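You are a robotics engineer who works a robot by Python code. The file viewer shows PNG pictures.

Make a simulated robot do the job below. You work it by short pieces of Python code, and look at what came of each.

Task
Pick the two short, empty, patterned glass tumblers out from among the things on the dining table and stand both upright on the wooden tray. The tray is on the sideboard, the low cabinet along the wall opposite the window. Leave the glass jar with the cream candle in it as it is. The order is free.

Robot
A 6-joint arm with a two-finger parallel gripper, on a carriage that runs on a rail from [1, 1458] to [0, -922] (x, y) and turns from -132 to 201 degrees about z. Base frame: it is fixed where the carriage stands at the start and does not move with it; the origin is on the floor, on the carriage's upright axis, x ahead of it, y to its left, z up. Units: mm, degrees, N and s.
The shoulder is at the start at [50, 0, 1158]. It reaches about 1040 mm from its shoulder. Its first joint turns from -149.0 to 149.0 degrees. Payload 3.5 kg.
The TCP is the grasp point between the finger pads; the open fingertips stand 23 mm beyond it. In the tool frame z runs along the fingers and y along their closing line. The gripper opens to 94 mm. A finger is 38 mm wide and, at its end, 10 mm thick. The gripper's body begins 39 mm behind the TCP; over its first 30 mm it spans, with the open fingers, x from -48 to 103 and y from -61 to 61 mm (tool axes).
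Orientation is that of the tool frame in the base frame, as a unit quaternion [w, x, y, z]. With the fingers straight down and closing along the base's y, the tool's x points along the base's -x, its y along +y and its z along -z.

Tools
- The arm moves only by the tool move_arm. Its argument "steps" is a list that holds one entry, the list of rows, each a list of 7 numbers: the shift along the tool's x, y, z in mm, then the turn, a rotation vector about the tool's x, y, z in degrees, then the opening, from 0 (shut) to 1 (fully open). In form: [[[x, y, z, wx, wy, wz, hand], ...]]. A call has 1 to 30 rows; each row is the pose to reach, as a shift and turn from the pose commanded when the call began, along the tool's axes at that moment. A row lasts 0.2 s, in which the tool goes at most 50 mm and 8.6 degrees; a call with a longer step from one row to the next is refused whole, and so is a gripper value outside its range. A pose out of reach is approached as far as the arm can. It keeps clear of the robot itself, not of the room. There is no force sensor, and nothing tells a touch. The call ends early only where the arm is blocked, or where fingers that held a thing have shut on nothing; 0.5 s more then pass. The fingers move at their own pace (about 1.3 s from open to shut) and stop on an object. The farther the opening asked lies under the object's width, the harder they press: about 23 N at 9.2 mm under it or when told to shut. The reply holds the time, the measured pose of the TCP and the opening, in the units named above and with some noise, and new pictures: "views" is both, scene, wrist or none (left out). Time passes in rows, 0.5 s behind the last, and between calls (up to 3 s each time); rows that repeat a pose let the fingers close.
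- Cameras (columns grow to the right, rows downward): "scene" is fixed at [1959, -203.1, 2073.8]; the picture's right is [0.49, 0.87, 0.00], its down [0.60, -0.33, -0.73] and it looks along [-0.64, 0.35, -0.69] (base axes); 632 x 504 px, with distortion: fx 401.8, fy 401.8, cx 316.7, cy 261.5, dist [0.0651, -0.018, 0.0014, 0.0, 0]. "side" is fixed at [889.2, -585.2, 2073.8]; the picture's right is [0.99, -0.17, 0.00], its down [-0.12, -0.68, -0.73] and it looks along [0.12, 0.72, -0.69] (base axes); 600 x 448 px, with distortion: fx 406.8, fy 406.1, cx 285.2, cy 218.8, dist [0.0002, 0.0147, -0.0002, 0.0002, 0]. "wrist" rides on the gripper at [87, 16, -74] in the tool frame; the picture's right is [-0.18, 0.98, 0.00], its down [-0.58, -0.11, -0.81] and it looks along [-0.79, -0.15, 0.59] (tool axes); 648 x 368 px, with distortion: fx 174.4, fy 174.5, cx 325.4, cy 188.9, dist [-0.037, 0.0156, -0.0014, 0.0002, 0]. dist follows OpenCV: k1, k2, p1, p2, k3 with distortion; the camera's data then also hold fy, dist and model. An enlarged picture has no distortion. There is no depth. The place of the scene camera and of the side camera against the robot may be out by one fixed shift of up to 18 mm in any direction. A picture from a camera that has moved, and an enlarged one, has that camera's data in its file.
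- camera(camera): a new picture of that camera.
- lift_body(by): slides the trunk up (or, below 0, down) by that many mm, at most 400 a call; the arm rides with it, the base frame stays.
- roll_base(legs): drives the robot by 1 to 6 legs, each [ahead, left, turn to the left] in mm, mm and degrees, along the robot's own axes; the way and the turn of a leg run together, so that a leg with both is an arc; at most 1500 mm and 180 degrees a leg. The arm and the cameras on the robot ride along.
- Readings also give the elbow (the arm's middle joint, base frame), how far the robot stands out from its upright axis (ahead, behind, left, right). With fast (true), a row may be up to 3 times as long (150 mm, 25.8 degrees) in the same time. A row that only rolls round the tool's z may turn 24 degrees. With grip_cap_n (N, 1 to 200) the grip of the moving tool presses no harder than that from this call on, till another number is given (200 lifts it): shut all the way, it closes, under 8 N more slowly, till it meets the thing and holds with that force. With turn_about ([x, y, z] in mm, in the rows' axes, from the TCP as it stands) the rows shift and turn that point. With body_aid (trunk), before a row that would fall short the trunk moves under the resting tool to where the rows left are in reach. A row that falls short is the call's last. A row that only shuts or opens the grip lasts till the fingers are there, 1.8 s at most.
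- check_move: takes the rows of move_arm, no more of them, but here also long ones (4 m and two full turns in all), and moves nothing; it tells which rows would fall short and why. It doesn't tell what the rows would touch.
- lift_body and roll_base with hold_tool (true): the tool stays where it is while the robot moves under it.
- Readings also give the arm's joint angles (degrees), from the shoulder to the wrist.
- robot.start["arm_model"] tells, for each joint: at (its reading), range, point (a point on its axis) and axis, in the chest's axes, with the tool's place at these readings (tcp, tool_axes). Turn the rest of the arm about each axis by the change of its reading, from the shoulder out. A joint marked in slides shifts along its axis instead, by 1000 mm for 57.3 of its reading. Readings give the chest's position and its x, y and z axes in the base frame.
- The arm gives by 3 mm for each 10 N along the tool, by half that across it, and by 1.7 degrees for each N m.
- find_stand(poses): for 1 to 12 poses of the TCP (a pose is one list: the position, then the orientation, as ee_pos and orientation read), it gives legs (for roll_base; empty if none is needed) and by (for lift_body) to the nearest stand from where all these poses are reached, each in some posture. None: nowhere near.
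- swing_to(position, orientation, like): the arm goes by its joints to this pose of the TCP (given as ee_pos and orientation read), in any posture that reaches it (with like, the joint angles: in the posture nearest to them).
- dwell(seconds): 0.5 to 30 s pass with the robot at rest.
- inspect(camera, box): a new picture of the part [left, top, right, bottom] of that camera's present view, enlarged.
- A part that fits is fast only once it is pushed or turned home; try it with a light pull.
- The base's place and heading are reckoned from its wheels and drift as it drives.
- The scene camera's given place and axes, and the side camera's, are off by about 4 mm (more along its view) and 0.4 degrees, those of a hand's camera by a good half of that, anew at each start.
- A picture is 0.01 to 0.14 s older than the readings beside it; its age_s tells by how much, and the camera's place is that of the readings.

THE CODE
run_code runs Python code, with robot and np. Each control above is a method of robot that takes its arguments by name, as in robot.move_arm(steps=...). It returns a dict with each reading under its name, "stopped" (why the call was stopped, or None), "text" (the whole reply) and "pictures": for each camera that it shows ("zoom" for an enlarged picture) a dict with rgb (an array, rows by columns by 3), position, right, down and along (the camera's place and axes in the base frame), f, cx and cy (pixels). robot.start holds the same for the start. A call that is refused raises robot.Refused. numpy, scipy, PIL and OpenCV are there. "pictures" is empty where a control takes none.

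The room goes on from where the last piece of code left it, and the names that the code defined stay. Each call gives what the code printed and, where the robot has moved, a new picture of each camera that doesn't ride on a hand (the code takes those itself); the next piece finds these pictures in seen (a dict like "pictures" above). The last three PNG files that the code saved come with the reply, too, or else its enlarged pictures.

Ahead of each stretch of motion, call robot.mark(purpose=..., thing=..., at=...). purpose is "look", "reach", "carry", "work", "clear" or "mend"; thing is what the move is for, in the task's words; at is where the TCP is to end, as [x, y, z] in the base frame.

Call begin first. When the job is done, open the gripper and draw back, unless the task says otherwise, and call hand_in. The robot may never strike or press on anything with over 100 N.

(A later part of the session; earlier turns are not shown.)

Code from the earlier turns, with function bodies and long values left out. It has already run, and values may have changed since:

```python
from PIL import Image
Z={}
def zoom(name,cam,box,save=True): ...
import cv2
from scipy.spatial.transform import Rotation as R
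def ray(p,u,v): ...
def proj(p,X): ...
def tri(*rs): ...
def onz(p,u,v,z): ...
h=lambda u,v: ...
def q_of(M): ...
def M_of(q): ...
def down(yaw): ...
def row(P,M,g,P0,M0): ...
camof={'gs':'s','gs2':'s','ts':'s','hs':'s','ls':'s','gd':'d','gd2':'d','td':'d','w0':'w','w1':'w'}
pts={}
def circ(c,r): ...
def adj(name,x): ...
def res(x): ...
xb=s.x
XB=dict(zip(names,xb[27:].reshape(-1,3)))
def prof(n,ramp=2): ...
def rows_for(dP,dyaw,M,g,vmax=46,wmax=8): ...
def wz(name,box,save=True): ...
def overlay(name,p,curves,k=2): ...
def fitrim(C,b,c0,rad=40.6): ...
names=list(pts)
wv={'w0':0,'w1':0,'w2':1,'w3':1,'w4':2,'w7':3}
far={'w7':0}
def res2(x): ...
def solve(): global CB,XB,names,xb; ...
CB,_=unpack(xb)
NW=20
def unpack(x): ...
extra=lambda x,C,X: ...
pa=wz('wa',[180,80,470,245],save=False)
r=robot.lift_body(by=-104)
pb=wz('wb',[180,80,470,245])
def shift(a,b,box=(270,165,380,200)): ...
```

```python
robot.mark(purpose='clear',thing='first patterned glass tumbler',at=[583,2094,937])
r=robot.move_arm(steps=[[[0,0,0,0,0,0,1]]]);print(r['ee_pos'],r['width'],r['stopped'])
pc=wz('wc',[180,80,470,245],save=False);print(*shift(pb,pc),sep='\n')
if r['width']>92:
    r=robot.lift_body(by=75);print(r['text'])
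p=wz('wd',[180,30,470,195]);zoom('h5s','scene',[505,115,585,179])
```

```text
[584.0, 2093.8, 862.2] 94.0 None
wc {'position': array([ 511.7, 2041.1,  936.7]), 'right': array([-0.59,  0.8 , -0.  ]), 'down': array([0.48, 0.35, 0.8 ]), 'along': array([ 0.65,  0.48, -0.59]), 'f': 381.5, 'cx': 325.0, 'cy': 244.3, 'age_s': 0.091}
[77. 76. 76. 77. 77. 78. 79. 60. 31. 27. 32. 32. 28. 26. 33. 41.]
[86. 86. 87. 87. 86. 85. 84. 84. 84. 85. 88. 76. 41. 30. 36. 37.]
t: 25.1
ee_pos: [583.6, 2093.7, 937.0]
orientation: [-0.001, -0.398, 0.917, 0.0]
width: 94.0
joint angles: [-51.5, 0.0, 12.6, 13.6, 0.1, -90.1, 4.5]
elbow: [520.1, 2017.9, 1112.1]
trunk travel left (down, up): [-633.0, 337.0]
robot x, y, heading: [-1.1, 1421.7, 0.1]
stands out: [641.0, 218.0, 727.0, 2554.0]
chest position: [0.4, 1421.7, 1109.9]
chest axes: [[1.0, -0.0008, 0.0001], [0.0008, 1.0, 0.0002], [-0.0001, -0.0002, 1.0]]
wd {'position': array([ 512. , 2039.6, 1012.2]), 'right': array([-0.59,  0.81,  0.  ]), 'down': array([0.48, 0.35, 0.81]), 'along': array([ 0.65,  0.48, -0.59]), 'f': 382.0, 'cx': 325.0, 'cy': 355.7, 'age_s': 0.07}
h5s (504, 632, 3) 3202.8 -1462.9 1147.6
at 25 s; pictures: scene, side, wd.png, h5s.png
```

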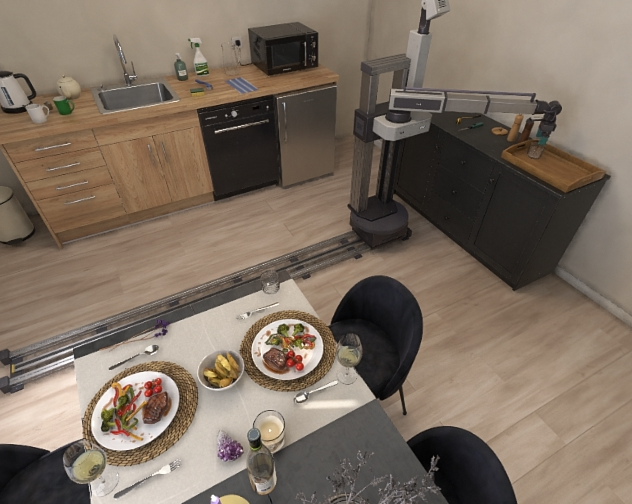

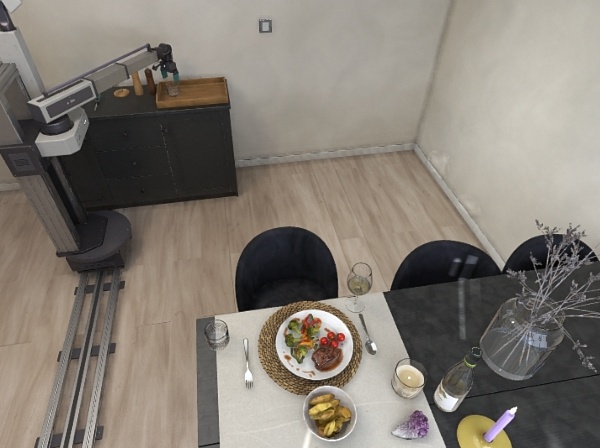

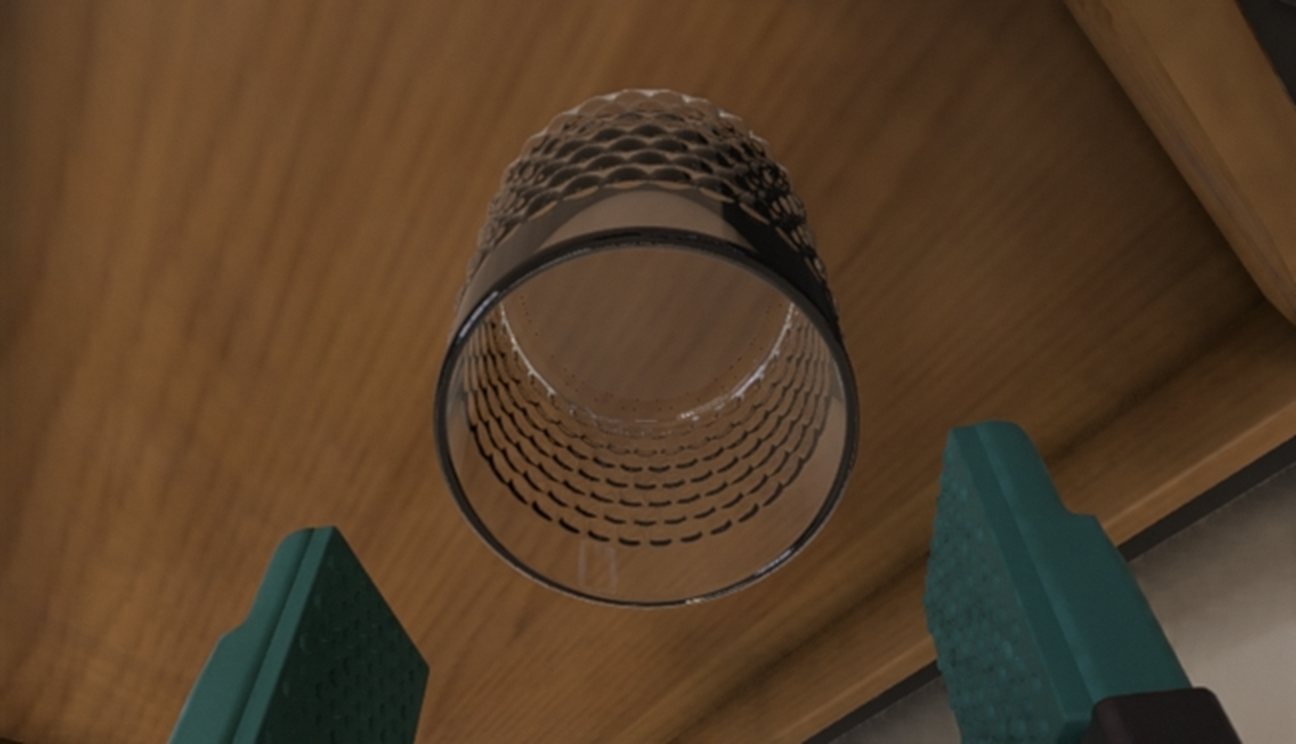

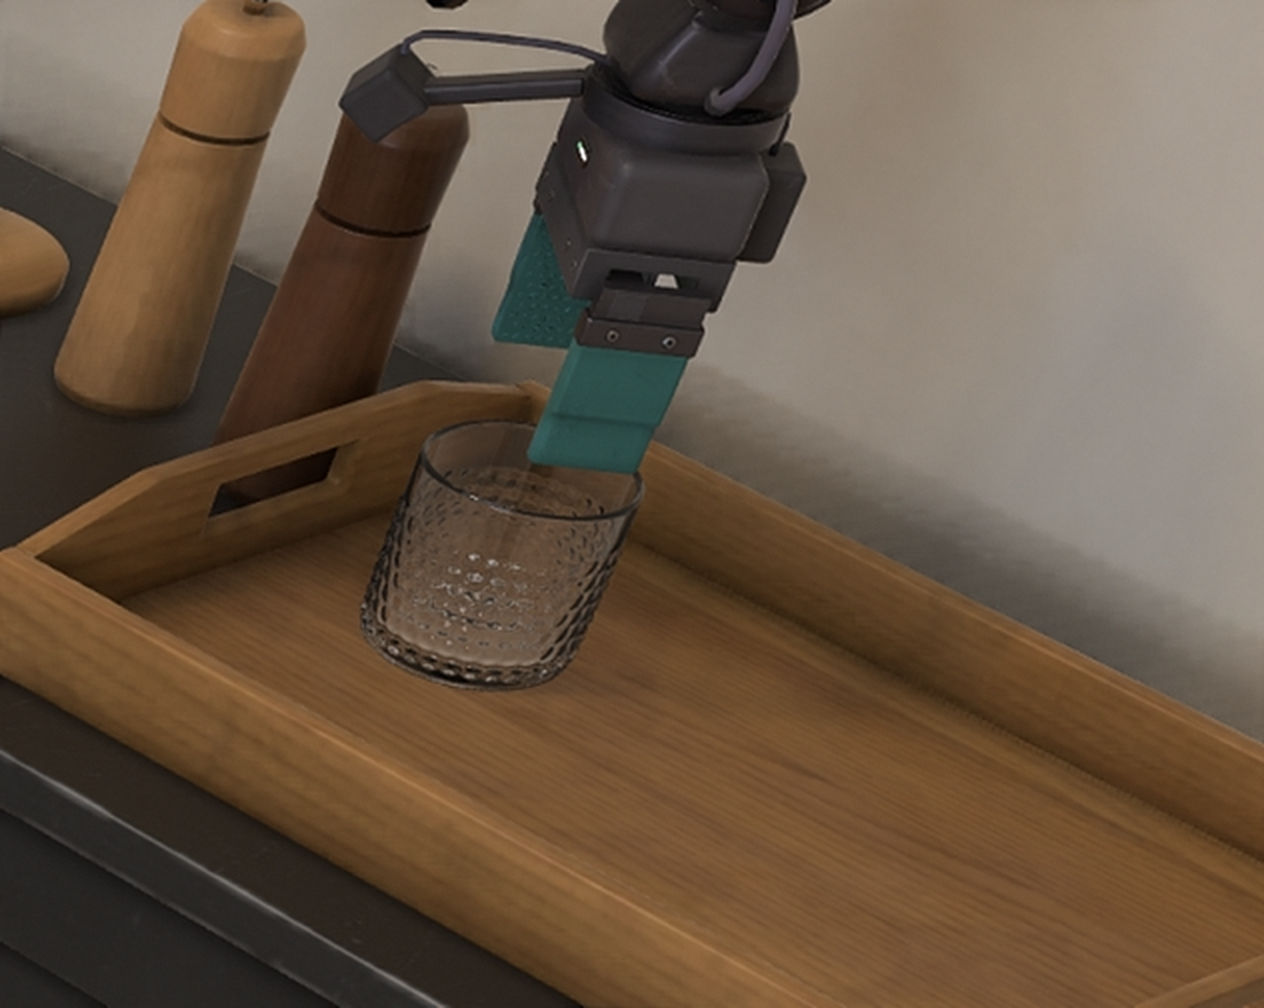

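```python
robot.mark(purpose='reach',thing='second patterned glass tumbler',at=[780,209,805])
r=robot.roll_base(legs=[[0,-1420,0]]);print(r['text'],r['stopped']);rb=r
p=robot.camera(camera='wrist')['pictures']['wrist'];Z['wef']=p;Image.fromarray(p['rgb']).resize((1296,736),Image.LANCZOS).save('wf.png');print(p['position'])
u=proj(seen['scene'],r['ee_pos'])[0]
zoom('h6s','scene',[int(u[0]-40),int(u[1]-44),int(u[0]+40),int(u[1]+20)]);camof.update(h6s='s',h5s='s',wd='w')
```

```text
t: 32.0
ee_pos: [583.5, 681.5, 937.3]
orientation: [-0.001, -0.399, 0.917, 0.0]
width: 94.0
joint angles: [-51.5, 0.0, 12.6, 13.6, 0.1, -90.1, 4.5]
elbow: [521.4, 605.0, 1110.0]
trunk travel left (down, up): [-634.0, 336.0]
robot x, y, heading: [-2.8, 9.6, -0.2]
stands out: [641.0, 219.0, 1657.0, 1144.0]
chest position: [-0.8, 12.0, 1109.0]
chest axes: [[1.0, -0.0023, 0.0001], [0.0023, 1.0, 0.0003], [-0.0001, -0.0003, 1.0]] None
[ 513.   629.1 1012.3]
h6s (504, 632, 3) 3181.4 155.5 824.4
at 32 s; pictures: scene, side, wf.png, h6s.png
```

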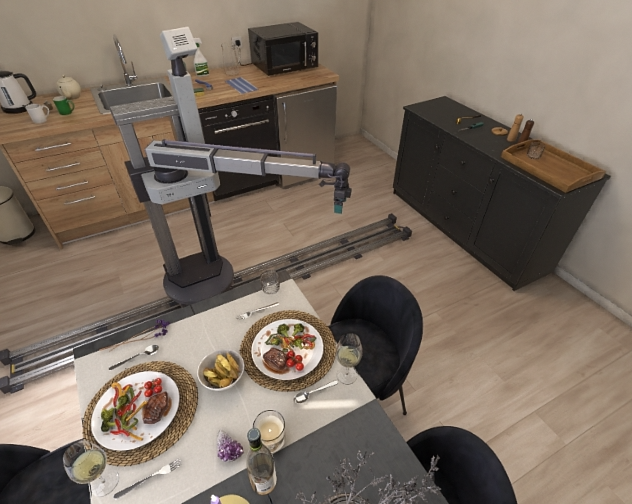

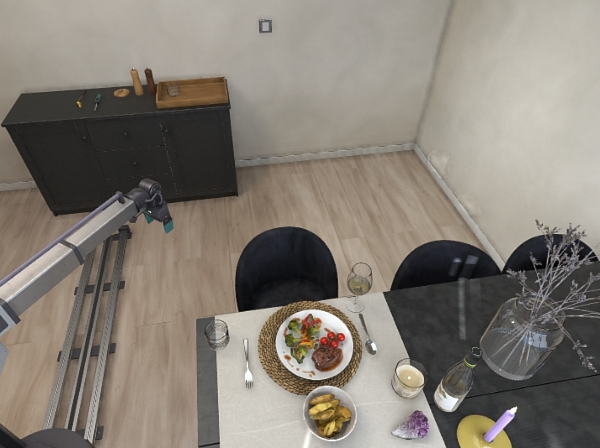

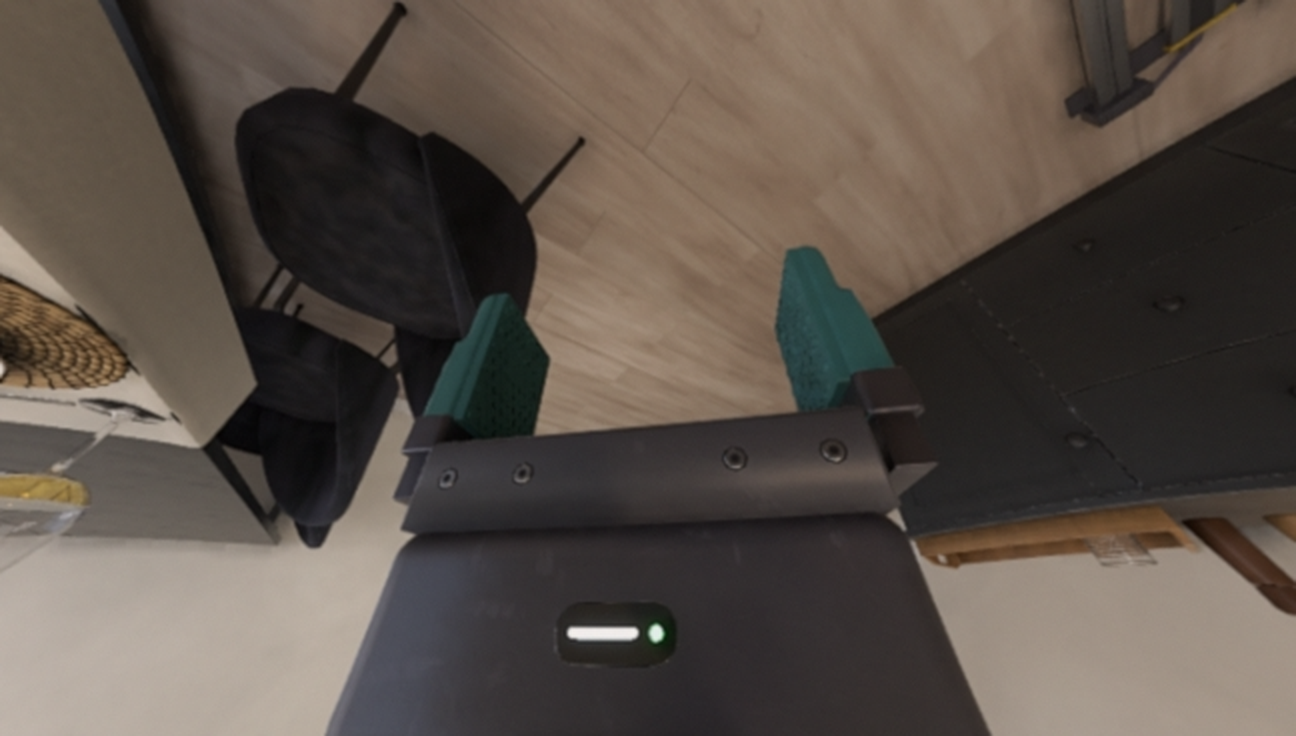

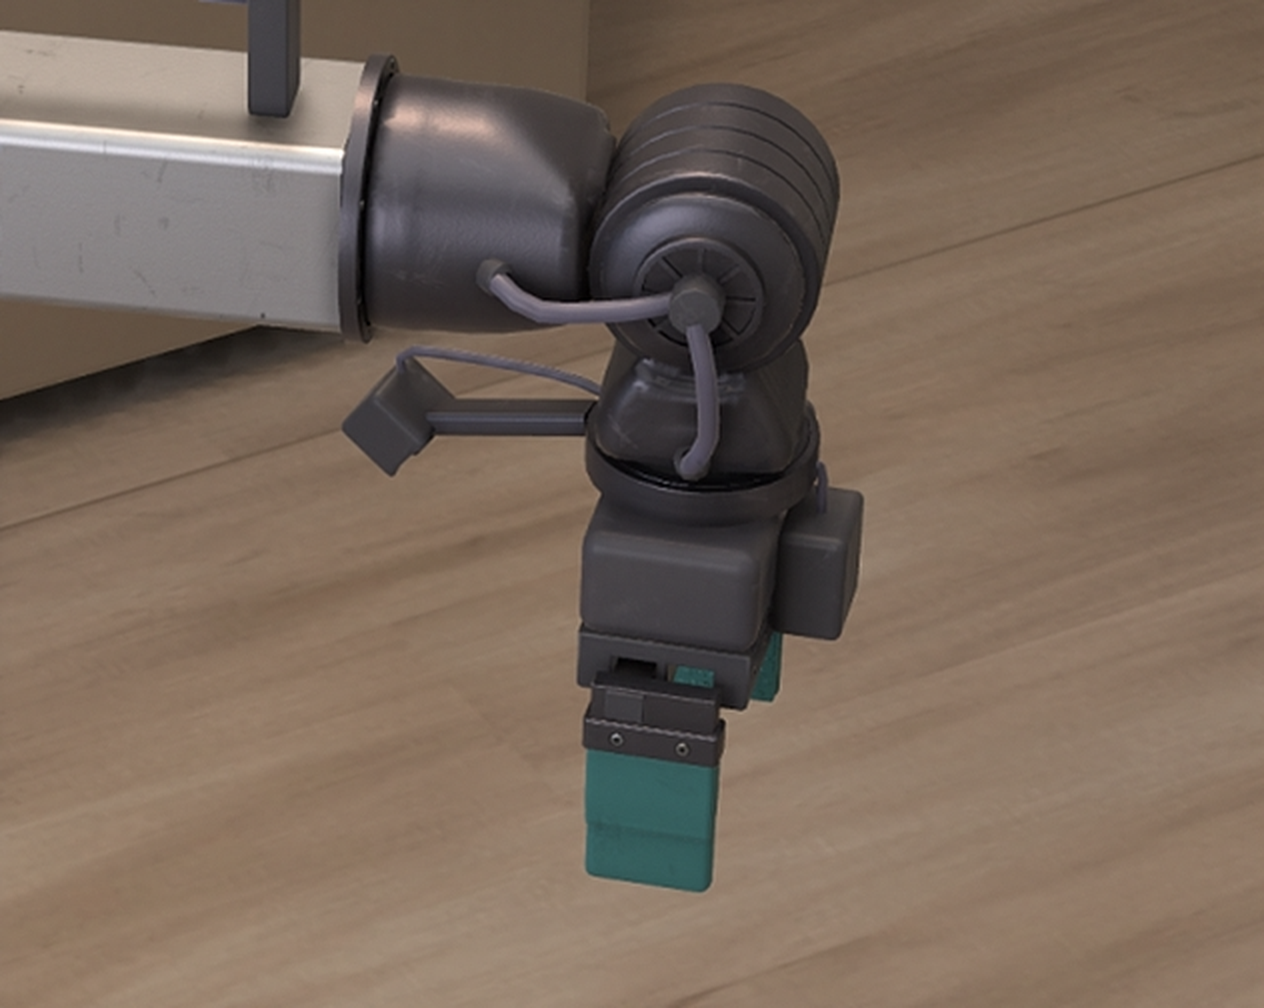

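```python
C=adj('h6s',xb);M47=down(47)
s=(onz(C,*h(616,739),970)+onz(C,*h(682,748),970))/2+61*M47[:,1]
hb=onz(C,*h(694,305),1109.3)+45.7*down(51.5)[:,1]
print(s,hb)
cur=(s+hb)/2
if np.linalg.norm(cur[:2]-[583.5,682])<15:
    rows=rows_for([780-cur[0],208.8-cur[1],0],0,M47,1)
    c=robot.check_move(steps=[rows]);print(c['text'])
    if 'every row' in c['text']:
        r=robot.move_arm(steps=[rows]);print(r['text'])
        p=wz('wg',[180,30,470,195]);camof['wg']='w'
```

```text
[585.6  680.75 970.  ] [ 582.79  683.15 1109.3 ]
every row is in reach
t: 35.2
ee_pos: [779.0, 209.3, 936.7]
orientation: [-0.001, -0.399, 0.917, 0.001]
width: 94.0
joint angles: [-15.3, 0.0, 9.7, 10.6, 0.1, -90.2, -31.8]
elbow: [682.9, 183.3, 1107.1]
joints allow a turn about the tool's z of: [200.0, -140.0]
trunk travel left (down, up): [-634.0, 336.0]
robot x, y, heading: [-2.8, 9.8, -0.2]
stands out: [837.0, 219.0, 1656.0, 1144.0]
chest position: [-0.7, 12.5, 1109.0]
chest axes: [[1.0, -0.0022, 0.0], [0.0022, 1.0, 0.0], [0.0, 0.0, 1.0]]
wg {'position': array([ 707.9,  157.7, 1011. ]), 'right': array([-0.59,  0.81,  0.  ]), 'down': array([0.48, 0.35, 0.81]), 'along': array([ 0.65,  0.48, -0.59]), 'f': 382.0, 'cx': 325.0, 'cy': 355.7, 'age_s': 0.087}
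at 35 s; pictures: scene, side, wg.png
```

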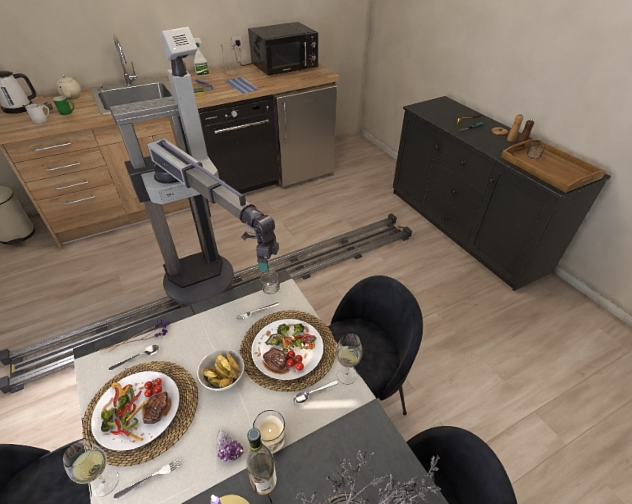

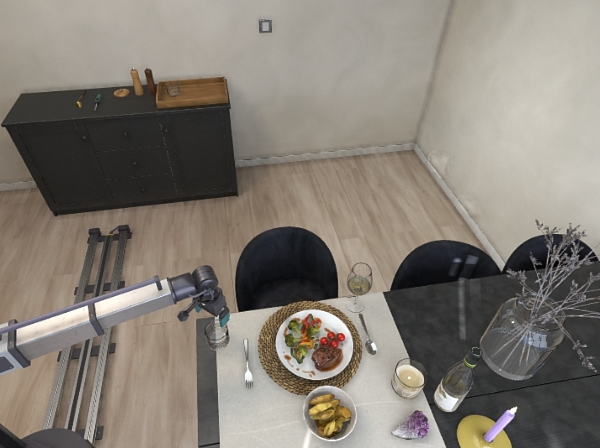

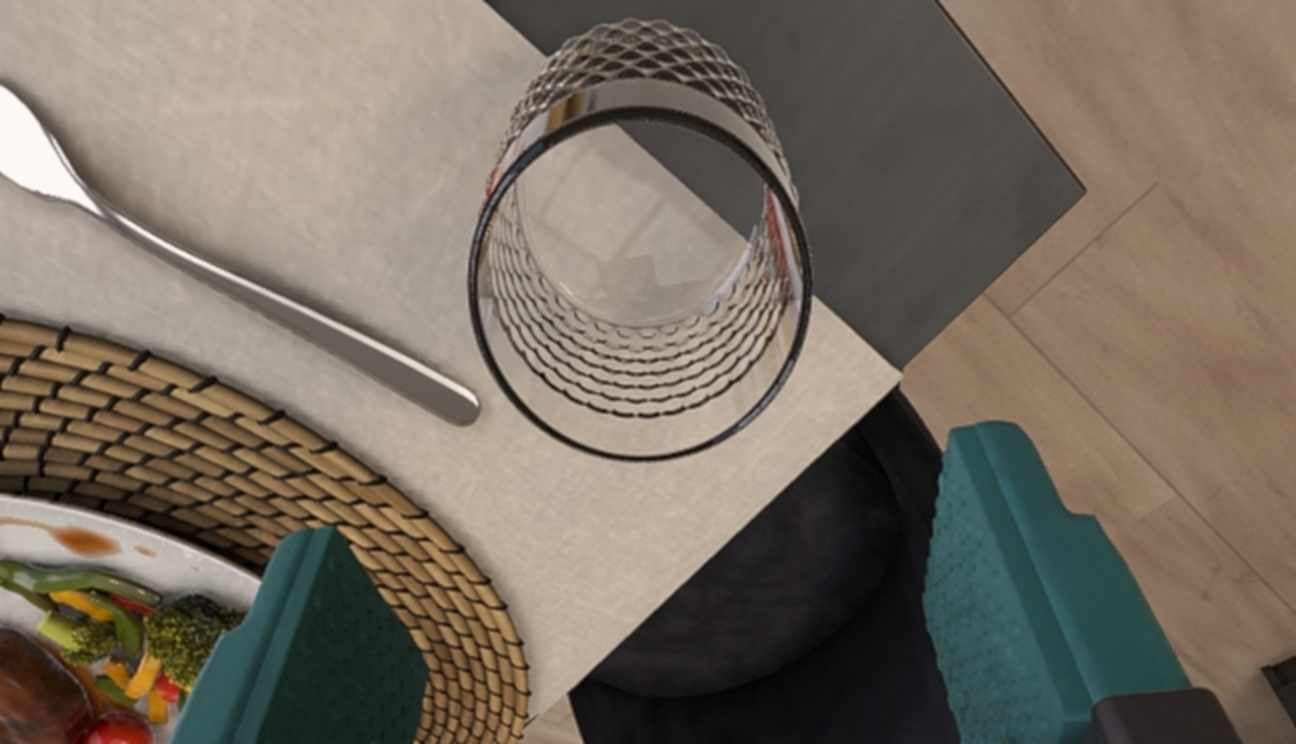

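```python
for n,b,c0 in [('wd',(432,860,226,609),[583,2094,883]),('wg',(468,814,105,463),[780,209,827])]:
    C=adj(n,xb);c,f=fitrim(C,b,c0)
    F=np.array([onz(C,*h(*u),Z[n]['position'][2]-96) for u in [(950,430),(334,526),(429,669),(924,594)]]).mean(0)
    print(n,c,f,F,'offset in tool',M47.T@(c-F))
```

```text
wd [ 582.55 2091.51  885.4 ] [-1.34  1.34  1.25 -1.95] [ 581.87 2090.81  916.2 ] offset in tool [-0.98 -0.01 30.8 ]
wg [779.43 209.17 827.7 ] [-0.64  0.65  0.53 -0.77] [777.72 209.09 915.  ] offset in tool [-1.22 -1.2  87.3 ]
at 35 s; pictures: none, as the robot has not moved
```

```python
r=robot.lift_body(by=-132);print(r['ee_pos'],r['trunk travel left (down, up)'],r['stopped'])
if r['stopped'] is None:
    r=robot.move_arm(steps=[[[0,0,0,0,0,0,0]]]);print(r['text'])
pg=wz('wh',[180,80,470,245])
if 78<r['width']<85:
    robot.mark(purpose='carry',thing='second patterned glass tumbler',at=[692,2022,862])
    r=robot.lift_body(by=140);print(r['text'])
    pi_=wz('wi',[180,80,470,245]);print(*shift(pg,pi_),sep='\n')
```

```text
[778.3, 210.2, 804.0] [-502.0, 468.0] None
t: 38.3
ee_pos: [779.1, 209.3, 804.8]
orientation: [-0.002, -0.398, 0.917, 0.001]
width: 81.1
joint angles: [-15.2, 0.0, 9.7, 10.6, 0.0, -90.2, -31.8]
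elbow: [680.1, 183.0, 978.6]
joints allow a turn about the tool's z of: [200.0, -140.0]
trunk travel left (down, up): [-502.0, 468.0]
robot x, y, heading: [-2.8, 9.8, -0.2]
stands out: [832.0, 219.0, 1656.0, 1144.0]
chest position: [-0.4, 12.1, 976.3]
chest axes: [[1.0, -0.0023, 0.0], [0.0023, 1.0, 0.0], [0.0, 0.0, 1.0]]
wh {'position': array([706.9, 156. , 878.4]), 'right': array([-0.59,  0.81,  0.  ]), 'down': array([0.48, 0.35, 0.8 ]), 'along': array([ 0.65,  0.48, -0.59]), 'f': 381.5, 'cx': 325.0, 'cy': 244.3, 'age_s': 0.088}
t: 40.4
ee_pos: [778.2, 209.4, 945.4]
orientation: [-0.002, -0.398, 0.917, 0.001]
width: 81.1
joint angles: [-15.3, 0.0, 9.7, 10.6, 0.0, -90.2, -31.8]
elbow: [683.3, 182.6, 1117.5]
trunk travel left (down, up): [-642.0, 328.0]
robot x, y, heading: [-2.8, 9.8, -0.2]
stands out: [832.0, 219.0, 1656.0, 1144.0]
chest position: [-0.3, 12.5, 1116.9]
chest axes: [[1.0, -0.0023, -0.0002], [0.0023, 1.0, -0.0001], [0.0002, 0.0001, 1.0]]
wi {'position': array([ 706.4,  156.7, 1018.9]), 'right': array([-0.59,  0.81, -0.  ]), 'down': array([0.48, 0.35, 0.8 ]), 'along': array([ 0.65,  0.48, -0.59]), 'f': 381.5, 'cx': 325.0, 'cy': 244.3, 'age_s': 0.073}
[98. 98. 97. 98. 99. 95. 72. 34. 20. 24. 26. 26. 24. 25. 34. 53.]
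[103. 121. 135. 148. 152. 152. 127.  60.  21.  25.  25.  24.  23.  29.  44.  58.]
at 40 s; pictures: scene, side, wh.png, wi.png
```

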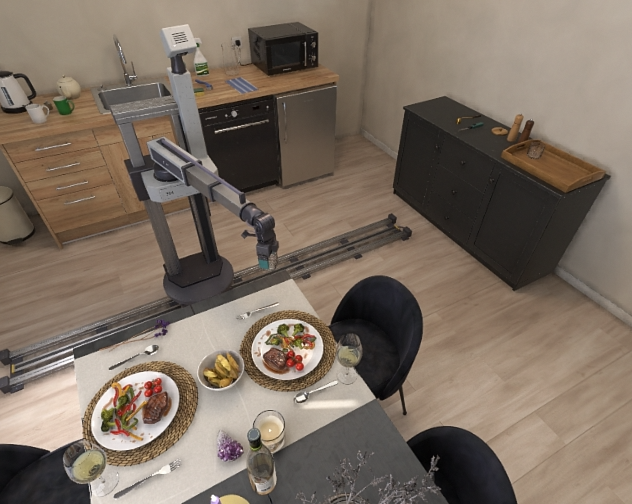

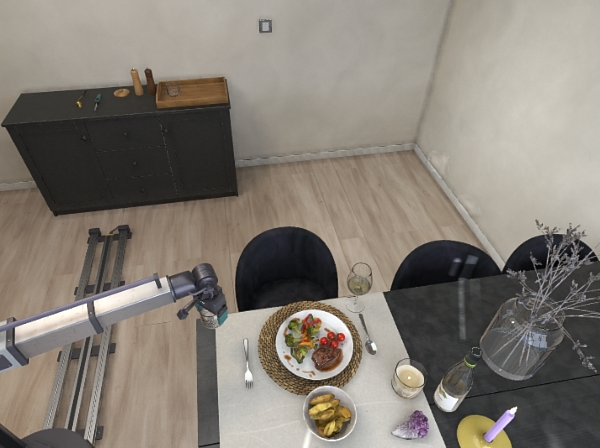

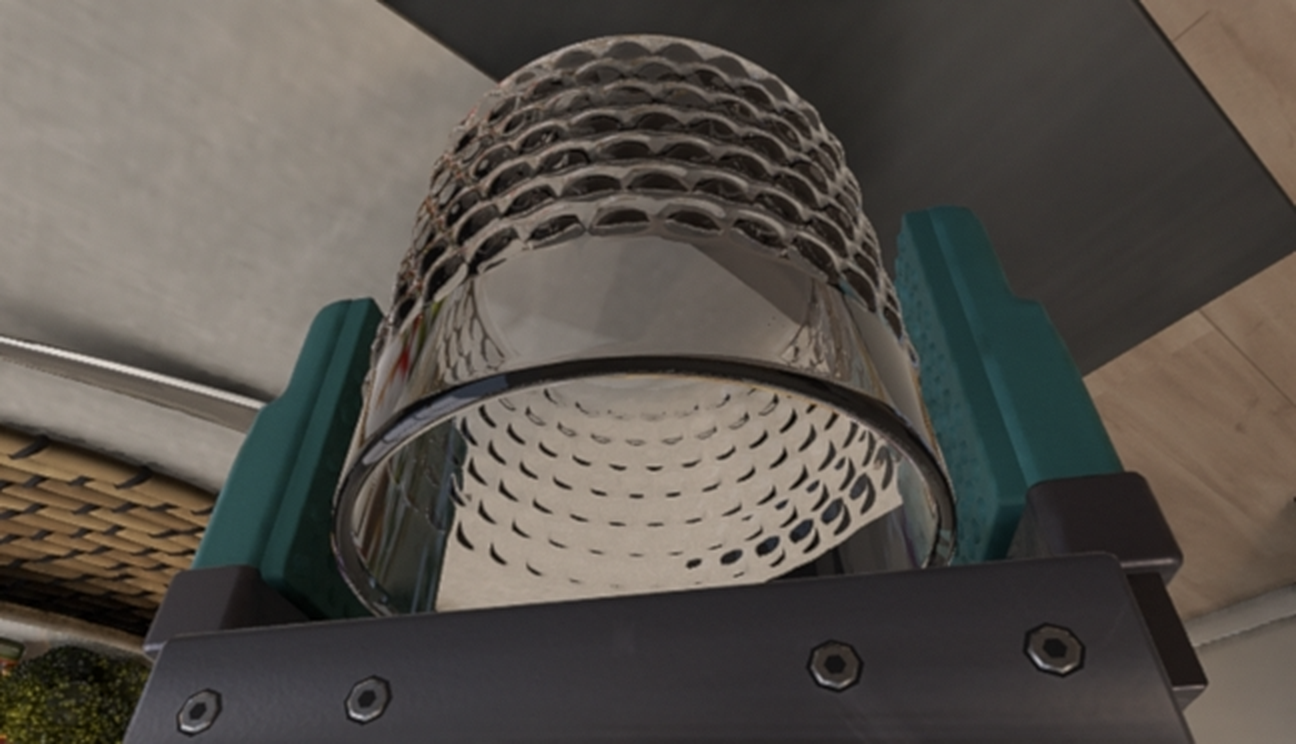

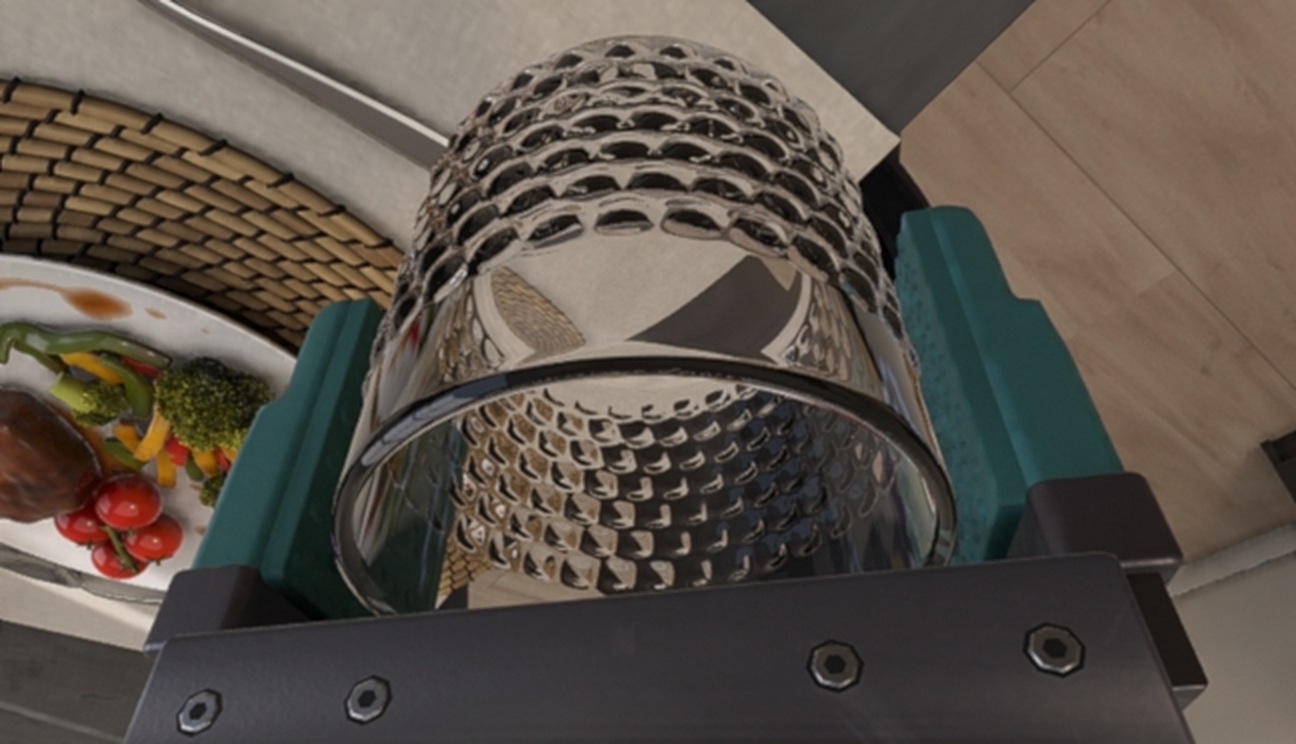

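```python
r=robot.roll_base(legs=[[0,1440,0]]);print(r['text'],r['stopped']);rb=r
u=proj(seen['scene'],r['ee_pos'])[0]
zoom('h7s','scene',[int(u[0]-35),int(u[1]-44),int(u[0]+45),int(u[1]+20)]);camof.update(h7s='s')
print(proj(adj('h7s',xb),np.array(r['ee_pos'])+[0,0,172.3]-45.7*down(15.3)[:,1])*2+.5)
```

```text
t: 47.9
ee_pos: [779.3, 1654.1, 944.4]
orientation: [-0.001, -0.401, 0.916, 0.001]
width: 81.1
joint angles: [-15.3, 0.0, 9.7, 10.6, 0.0, -90.2, -31.8]
elbow: [683.0, 1626.7, 1118.1]
trunk travel left (down, up): [-642.0, 328.0]
robot x, y, heading: [3.4, 1450.9, 0.3]
stands out: [833.0, 219.0, 253.0, 2585.0]
chest position: [1.6, 1453.4, 1117.4]
chest axes: [[1.0, 0.0022, -0.0004], [-0.0022, 1.0, -0.0001], [0.0004, 0.0001, 1.0]] None
h7s (504, 632, 3) 3194.6 -1246.6 1085.7
[[728.06 295.32]]
at 48 s; pictures: scene, side, h7s.png
```

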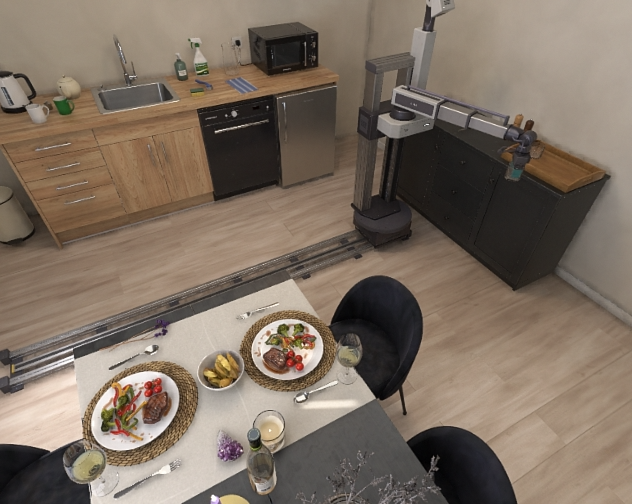

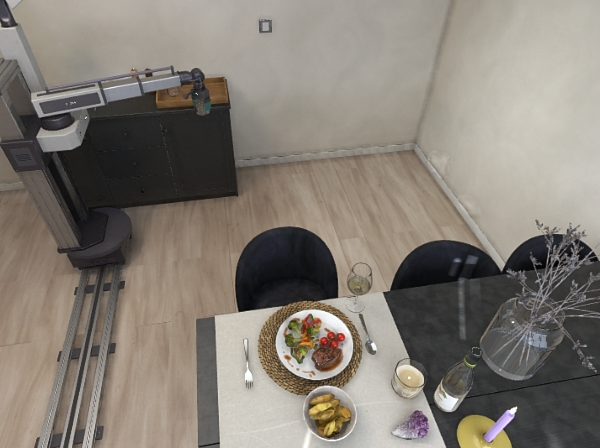

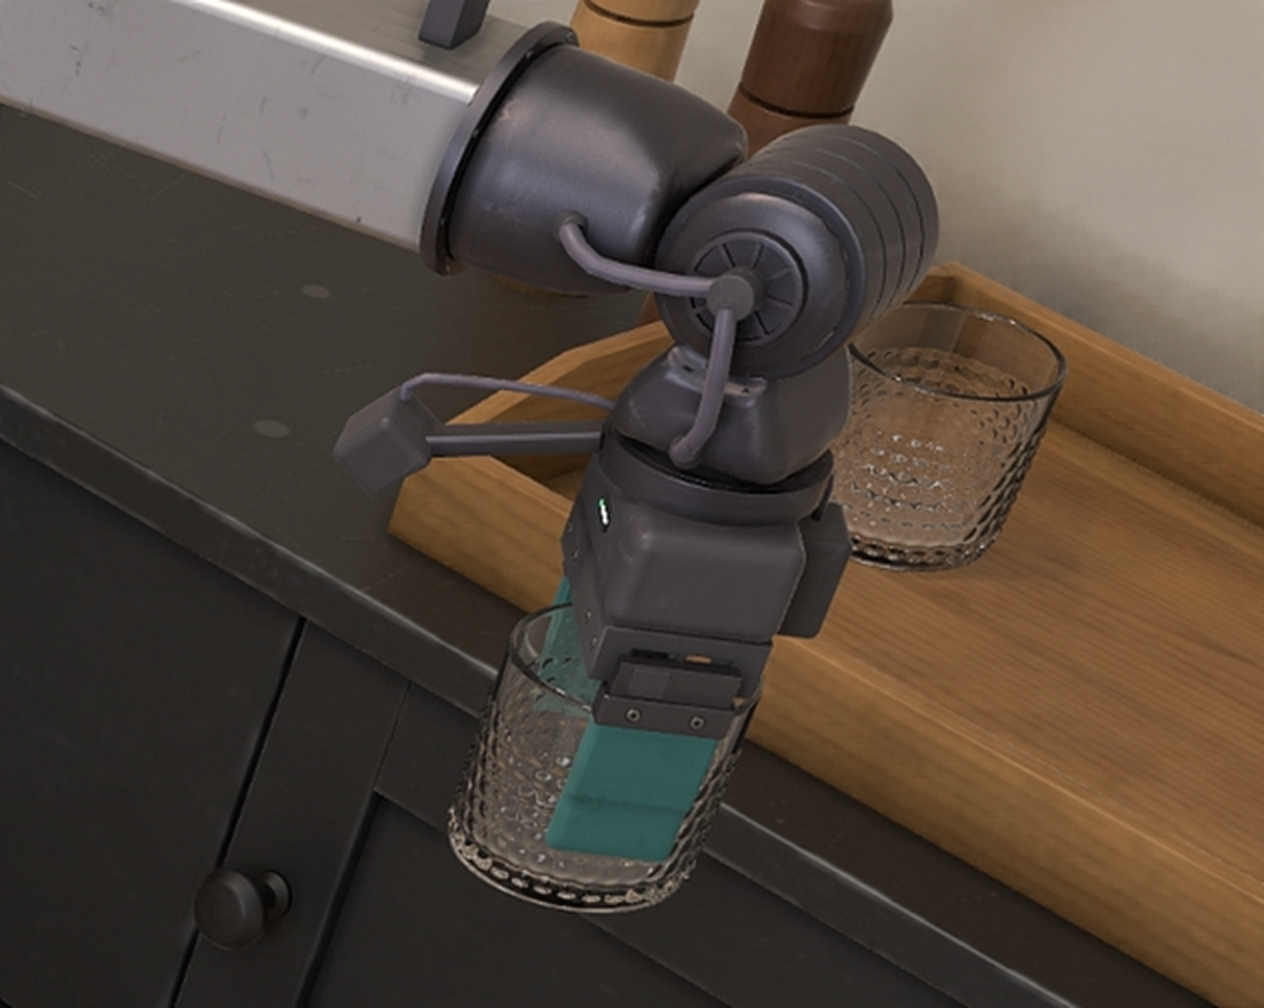

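```python
cur=np.array([780,1653]);M=down(47.1)
rows=rows_for([700-cur[0],2025-cur[1],0],0,M,0)
c=robot.check_move(steps=[rows]);print(c['text'])
if 'every row' in c['text']:
    robot.mark(purpose='carry',thing='second patterned glass tumbler',at=[700,2025,862])
    r=robot.move_arm(steps=[rows],views='wrist');print(r['text'])
    Z['wj']=r['pictures']['wrist'];camof['wj']='w'
    overlay('wjo',adj('wj',xb),[circ([582.5,2093,884],40.8)[::8],circ([700,2025,807],42)[::8],np.linspace([493,1938,807],[931,1938,807],60)])
    zoom('h8d','side',[135,40,235,120])
```

```text
every row is in reach
t: 50.8
ee_pos: [698.2, 2025.5, 945.0]
orientation: [-0.001, -0.401, 0.916, 0.001]
width: 81.1
joint angles: [-41.4, 0.0, 13.0, 13.6, 0.1, -90.2, -5.7]
elbow: [623.7, 1959.6, 1117.8]
joints allow a turn about the tool's z of: [170.0, -160.0]
trunk travel left (down, up): [-642.0, 328.0]
robot x, y, heading: [3.4, 1451.0, 0.3]
stands out: [752.0, 219.0, 624.0, 2585.0]
chest position: [1.4, 1454.1, 1118.4]
chest axes: [[1.0, 0.0022, -0.0002], [-0.0022, 1.0, -0.0001], [0.0002, 0.0001, 1.0]]
h8d (447, 600, 3) 2271.1 859.0 999.0
at 51 s; pictures: scene, side, wjo.png, h8d.png
```

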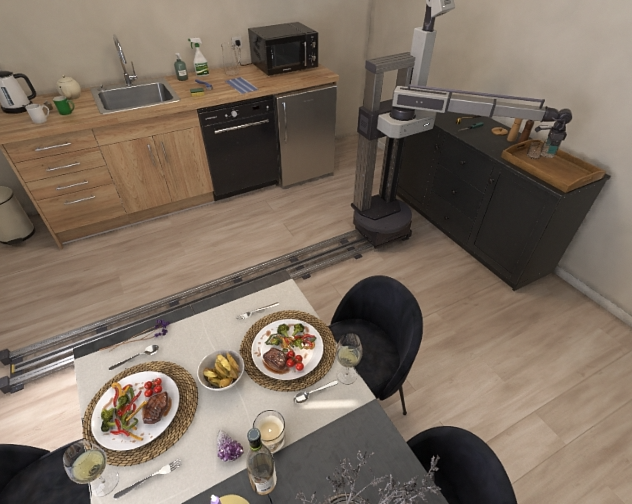

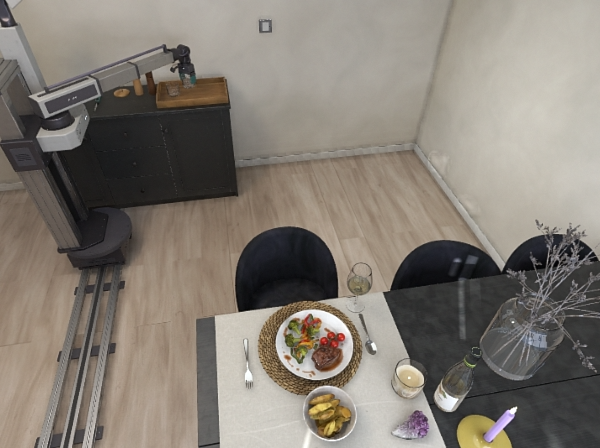

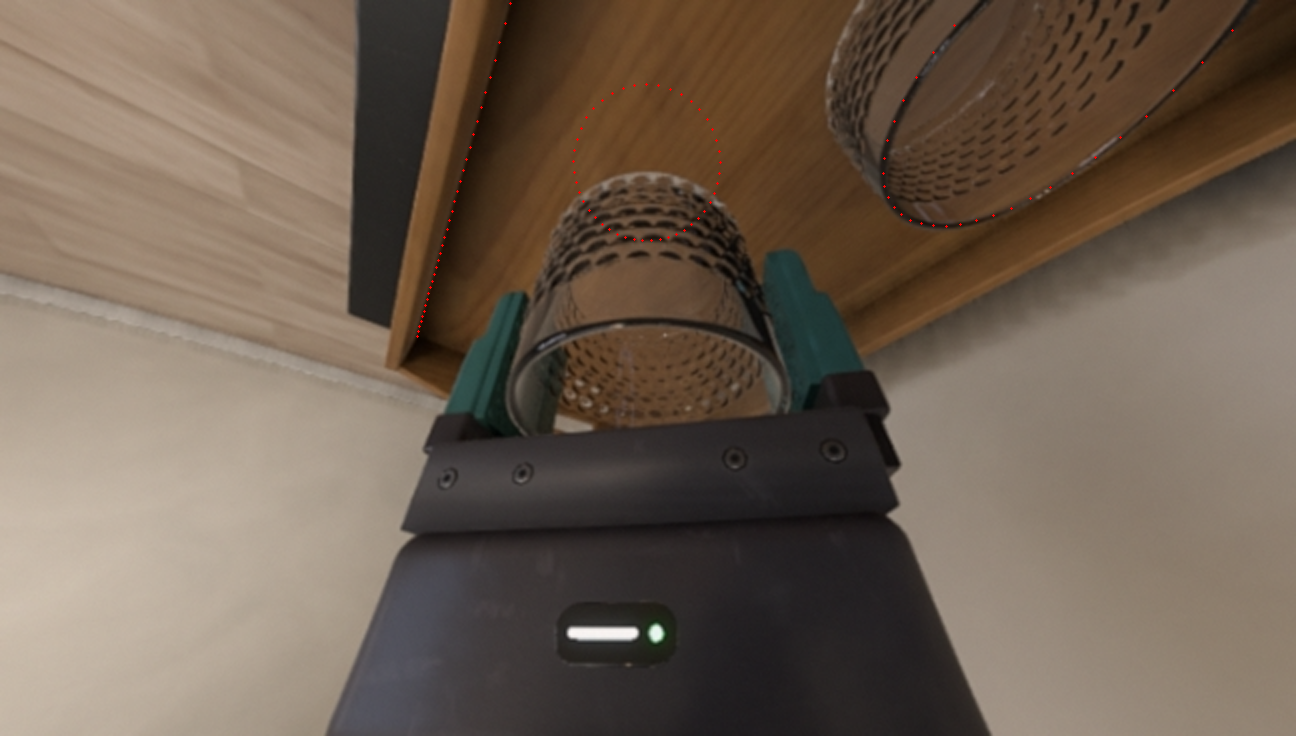

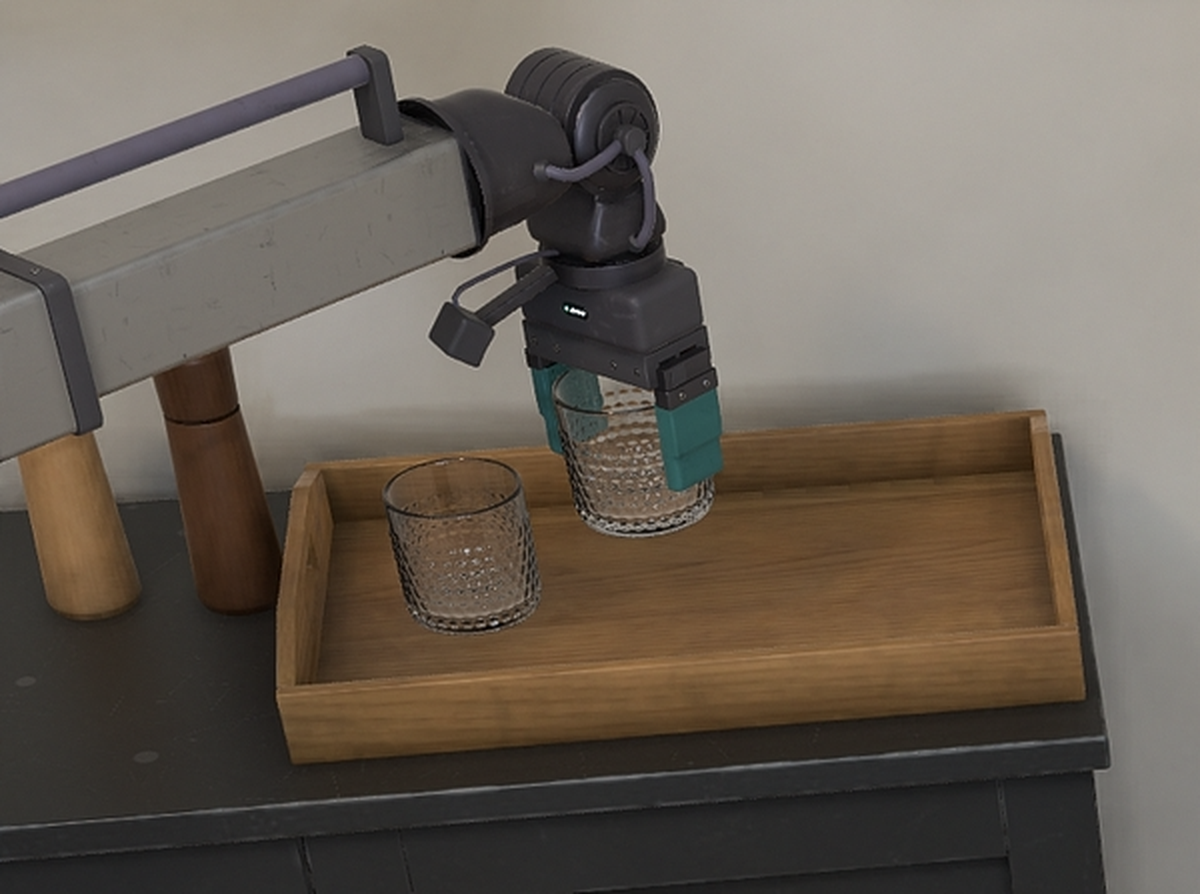

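```python
pa=wz('wk',[180,80,470,245],save=False)
r=robot.lift_body(by=-83);print(r['text'],r['stopped'])
pb=wz('wl',[180,80,470,245]);print(*shift(pa,pb),sep='\n')
zoom('h9s','scene',[510,120,590,184])
```

```text
wk {'position': array([ 627.5, 1973.5, 1021.2]), 'right': array([-0.6,  0.8,  0. ]), 'down': array([0.48, 0.35, 0.8 ]), 'along': array([ 0.65,  0.48, -0.59]), 'f': 381.5, 'cx': 325.0, 'cy': 244.3, 'age_s': 0.072}
t: 52.3
ee_pos: [699.0, 2026.1, 862.4]
orientation: [-0.001, -0.401, 0.916, 0.001]
width: 81.1
joint angles: [-41.3, 0.0, 13.0, 13.6, 0.0, -90.2, -5.7]
elbow: [622.4, 1958.7, 1032.9]
trunk travel left (down, up): [-559.0, 411.0]
robot x, y, heading: [3.4, 1451.0, 0.3]
stands out: [753.0, 218.0, 624.0, 2585.0]
chest position: [0.8, 1453.2, 1034.6]
chest axes: [[1.0, 0.0023, -0.0001], [-0.0023, 1.0, -0.0001], [0.0001, 0.0001, 1.0]] None
wl {'position': array([ 627.8, 1973.1,  938. ]), 'right': array([-0.6,  0.8,  0. ]), 'down': array([0.48, 0.35, 0.8 ]), 'along': array([ 0.65,  0.48, -0.59]), 'f': 381.5, 'cx': 325.0, 'cy': 244.3, 'age_s': 0.092}
[83. 83. 83. 83. 83. 85. 80. 43. 25. 30. 31. 28. 24. 28. 42. 49.]
[86. 86. 86. 86. 85. 85. 84. 88. 78. 45. 29. 34. 36. 33. 28. 32.]
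h9s (504, 632, 3) 3202.8 -1501.3 1108.0
at 52 s; pictures: scene, side, wl.png, h9s.png
```

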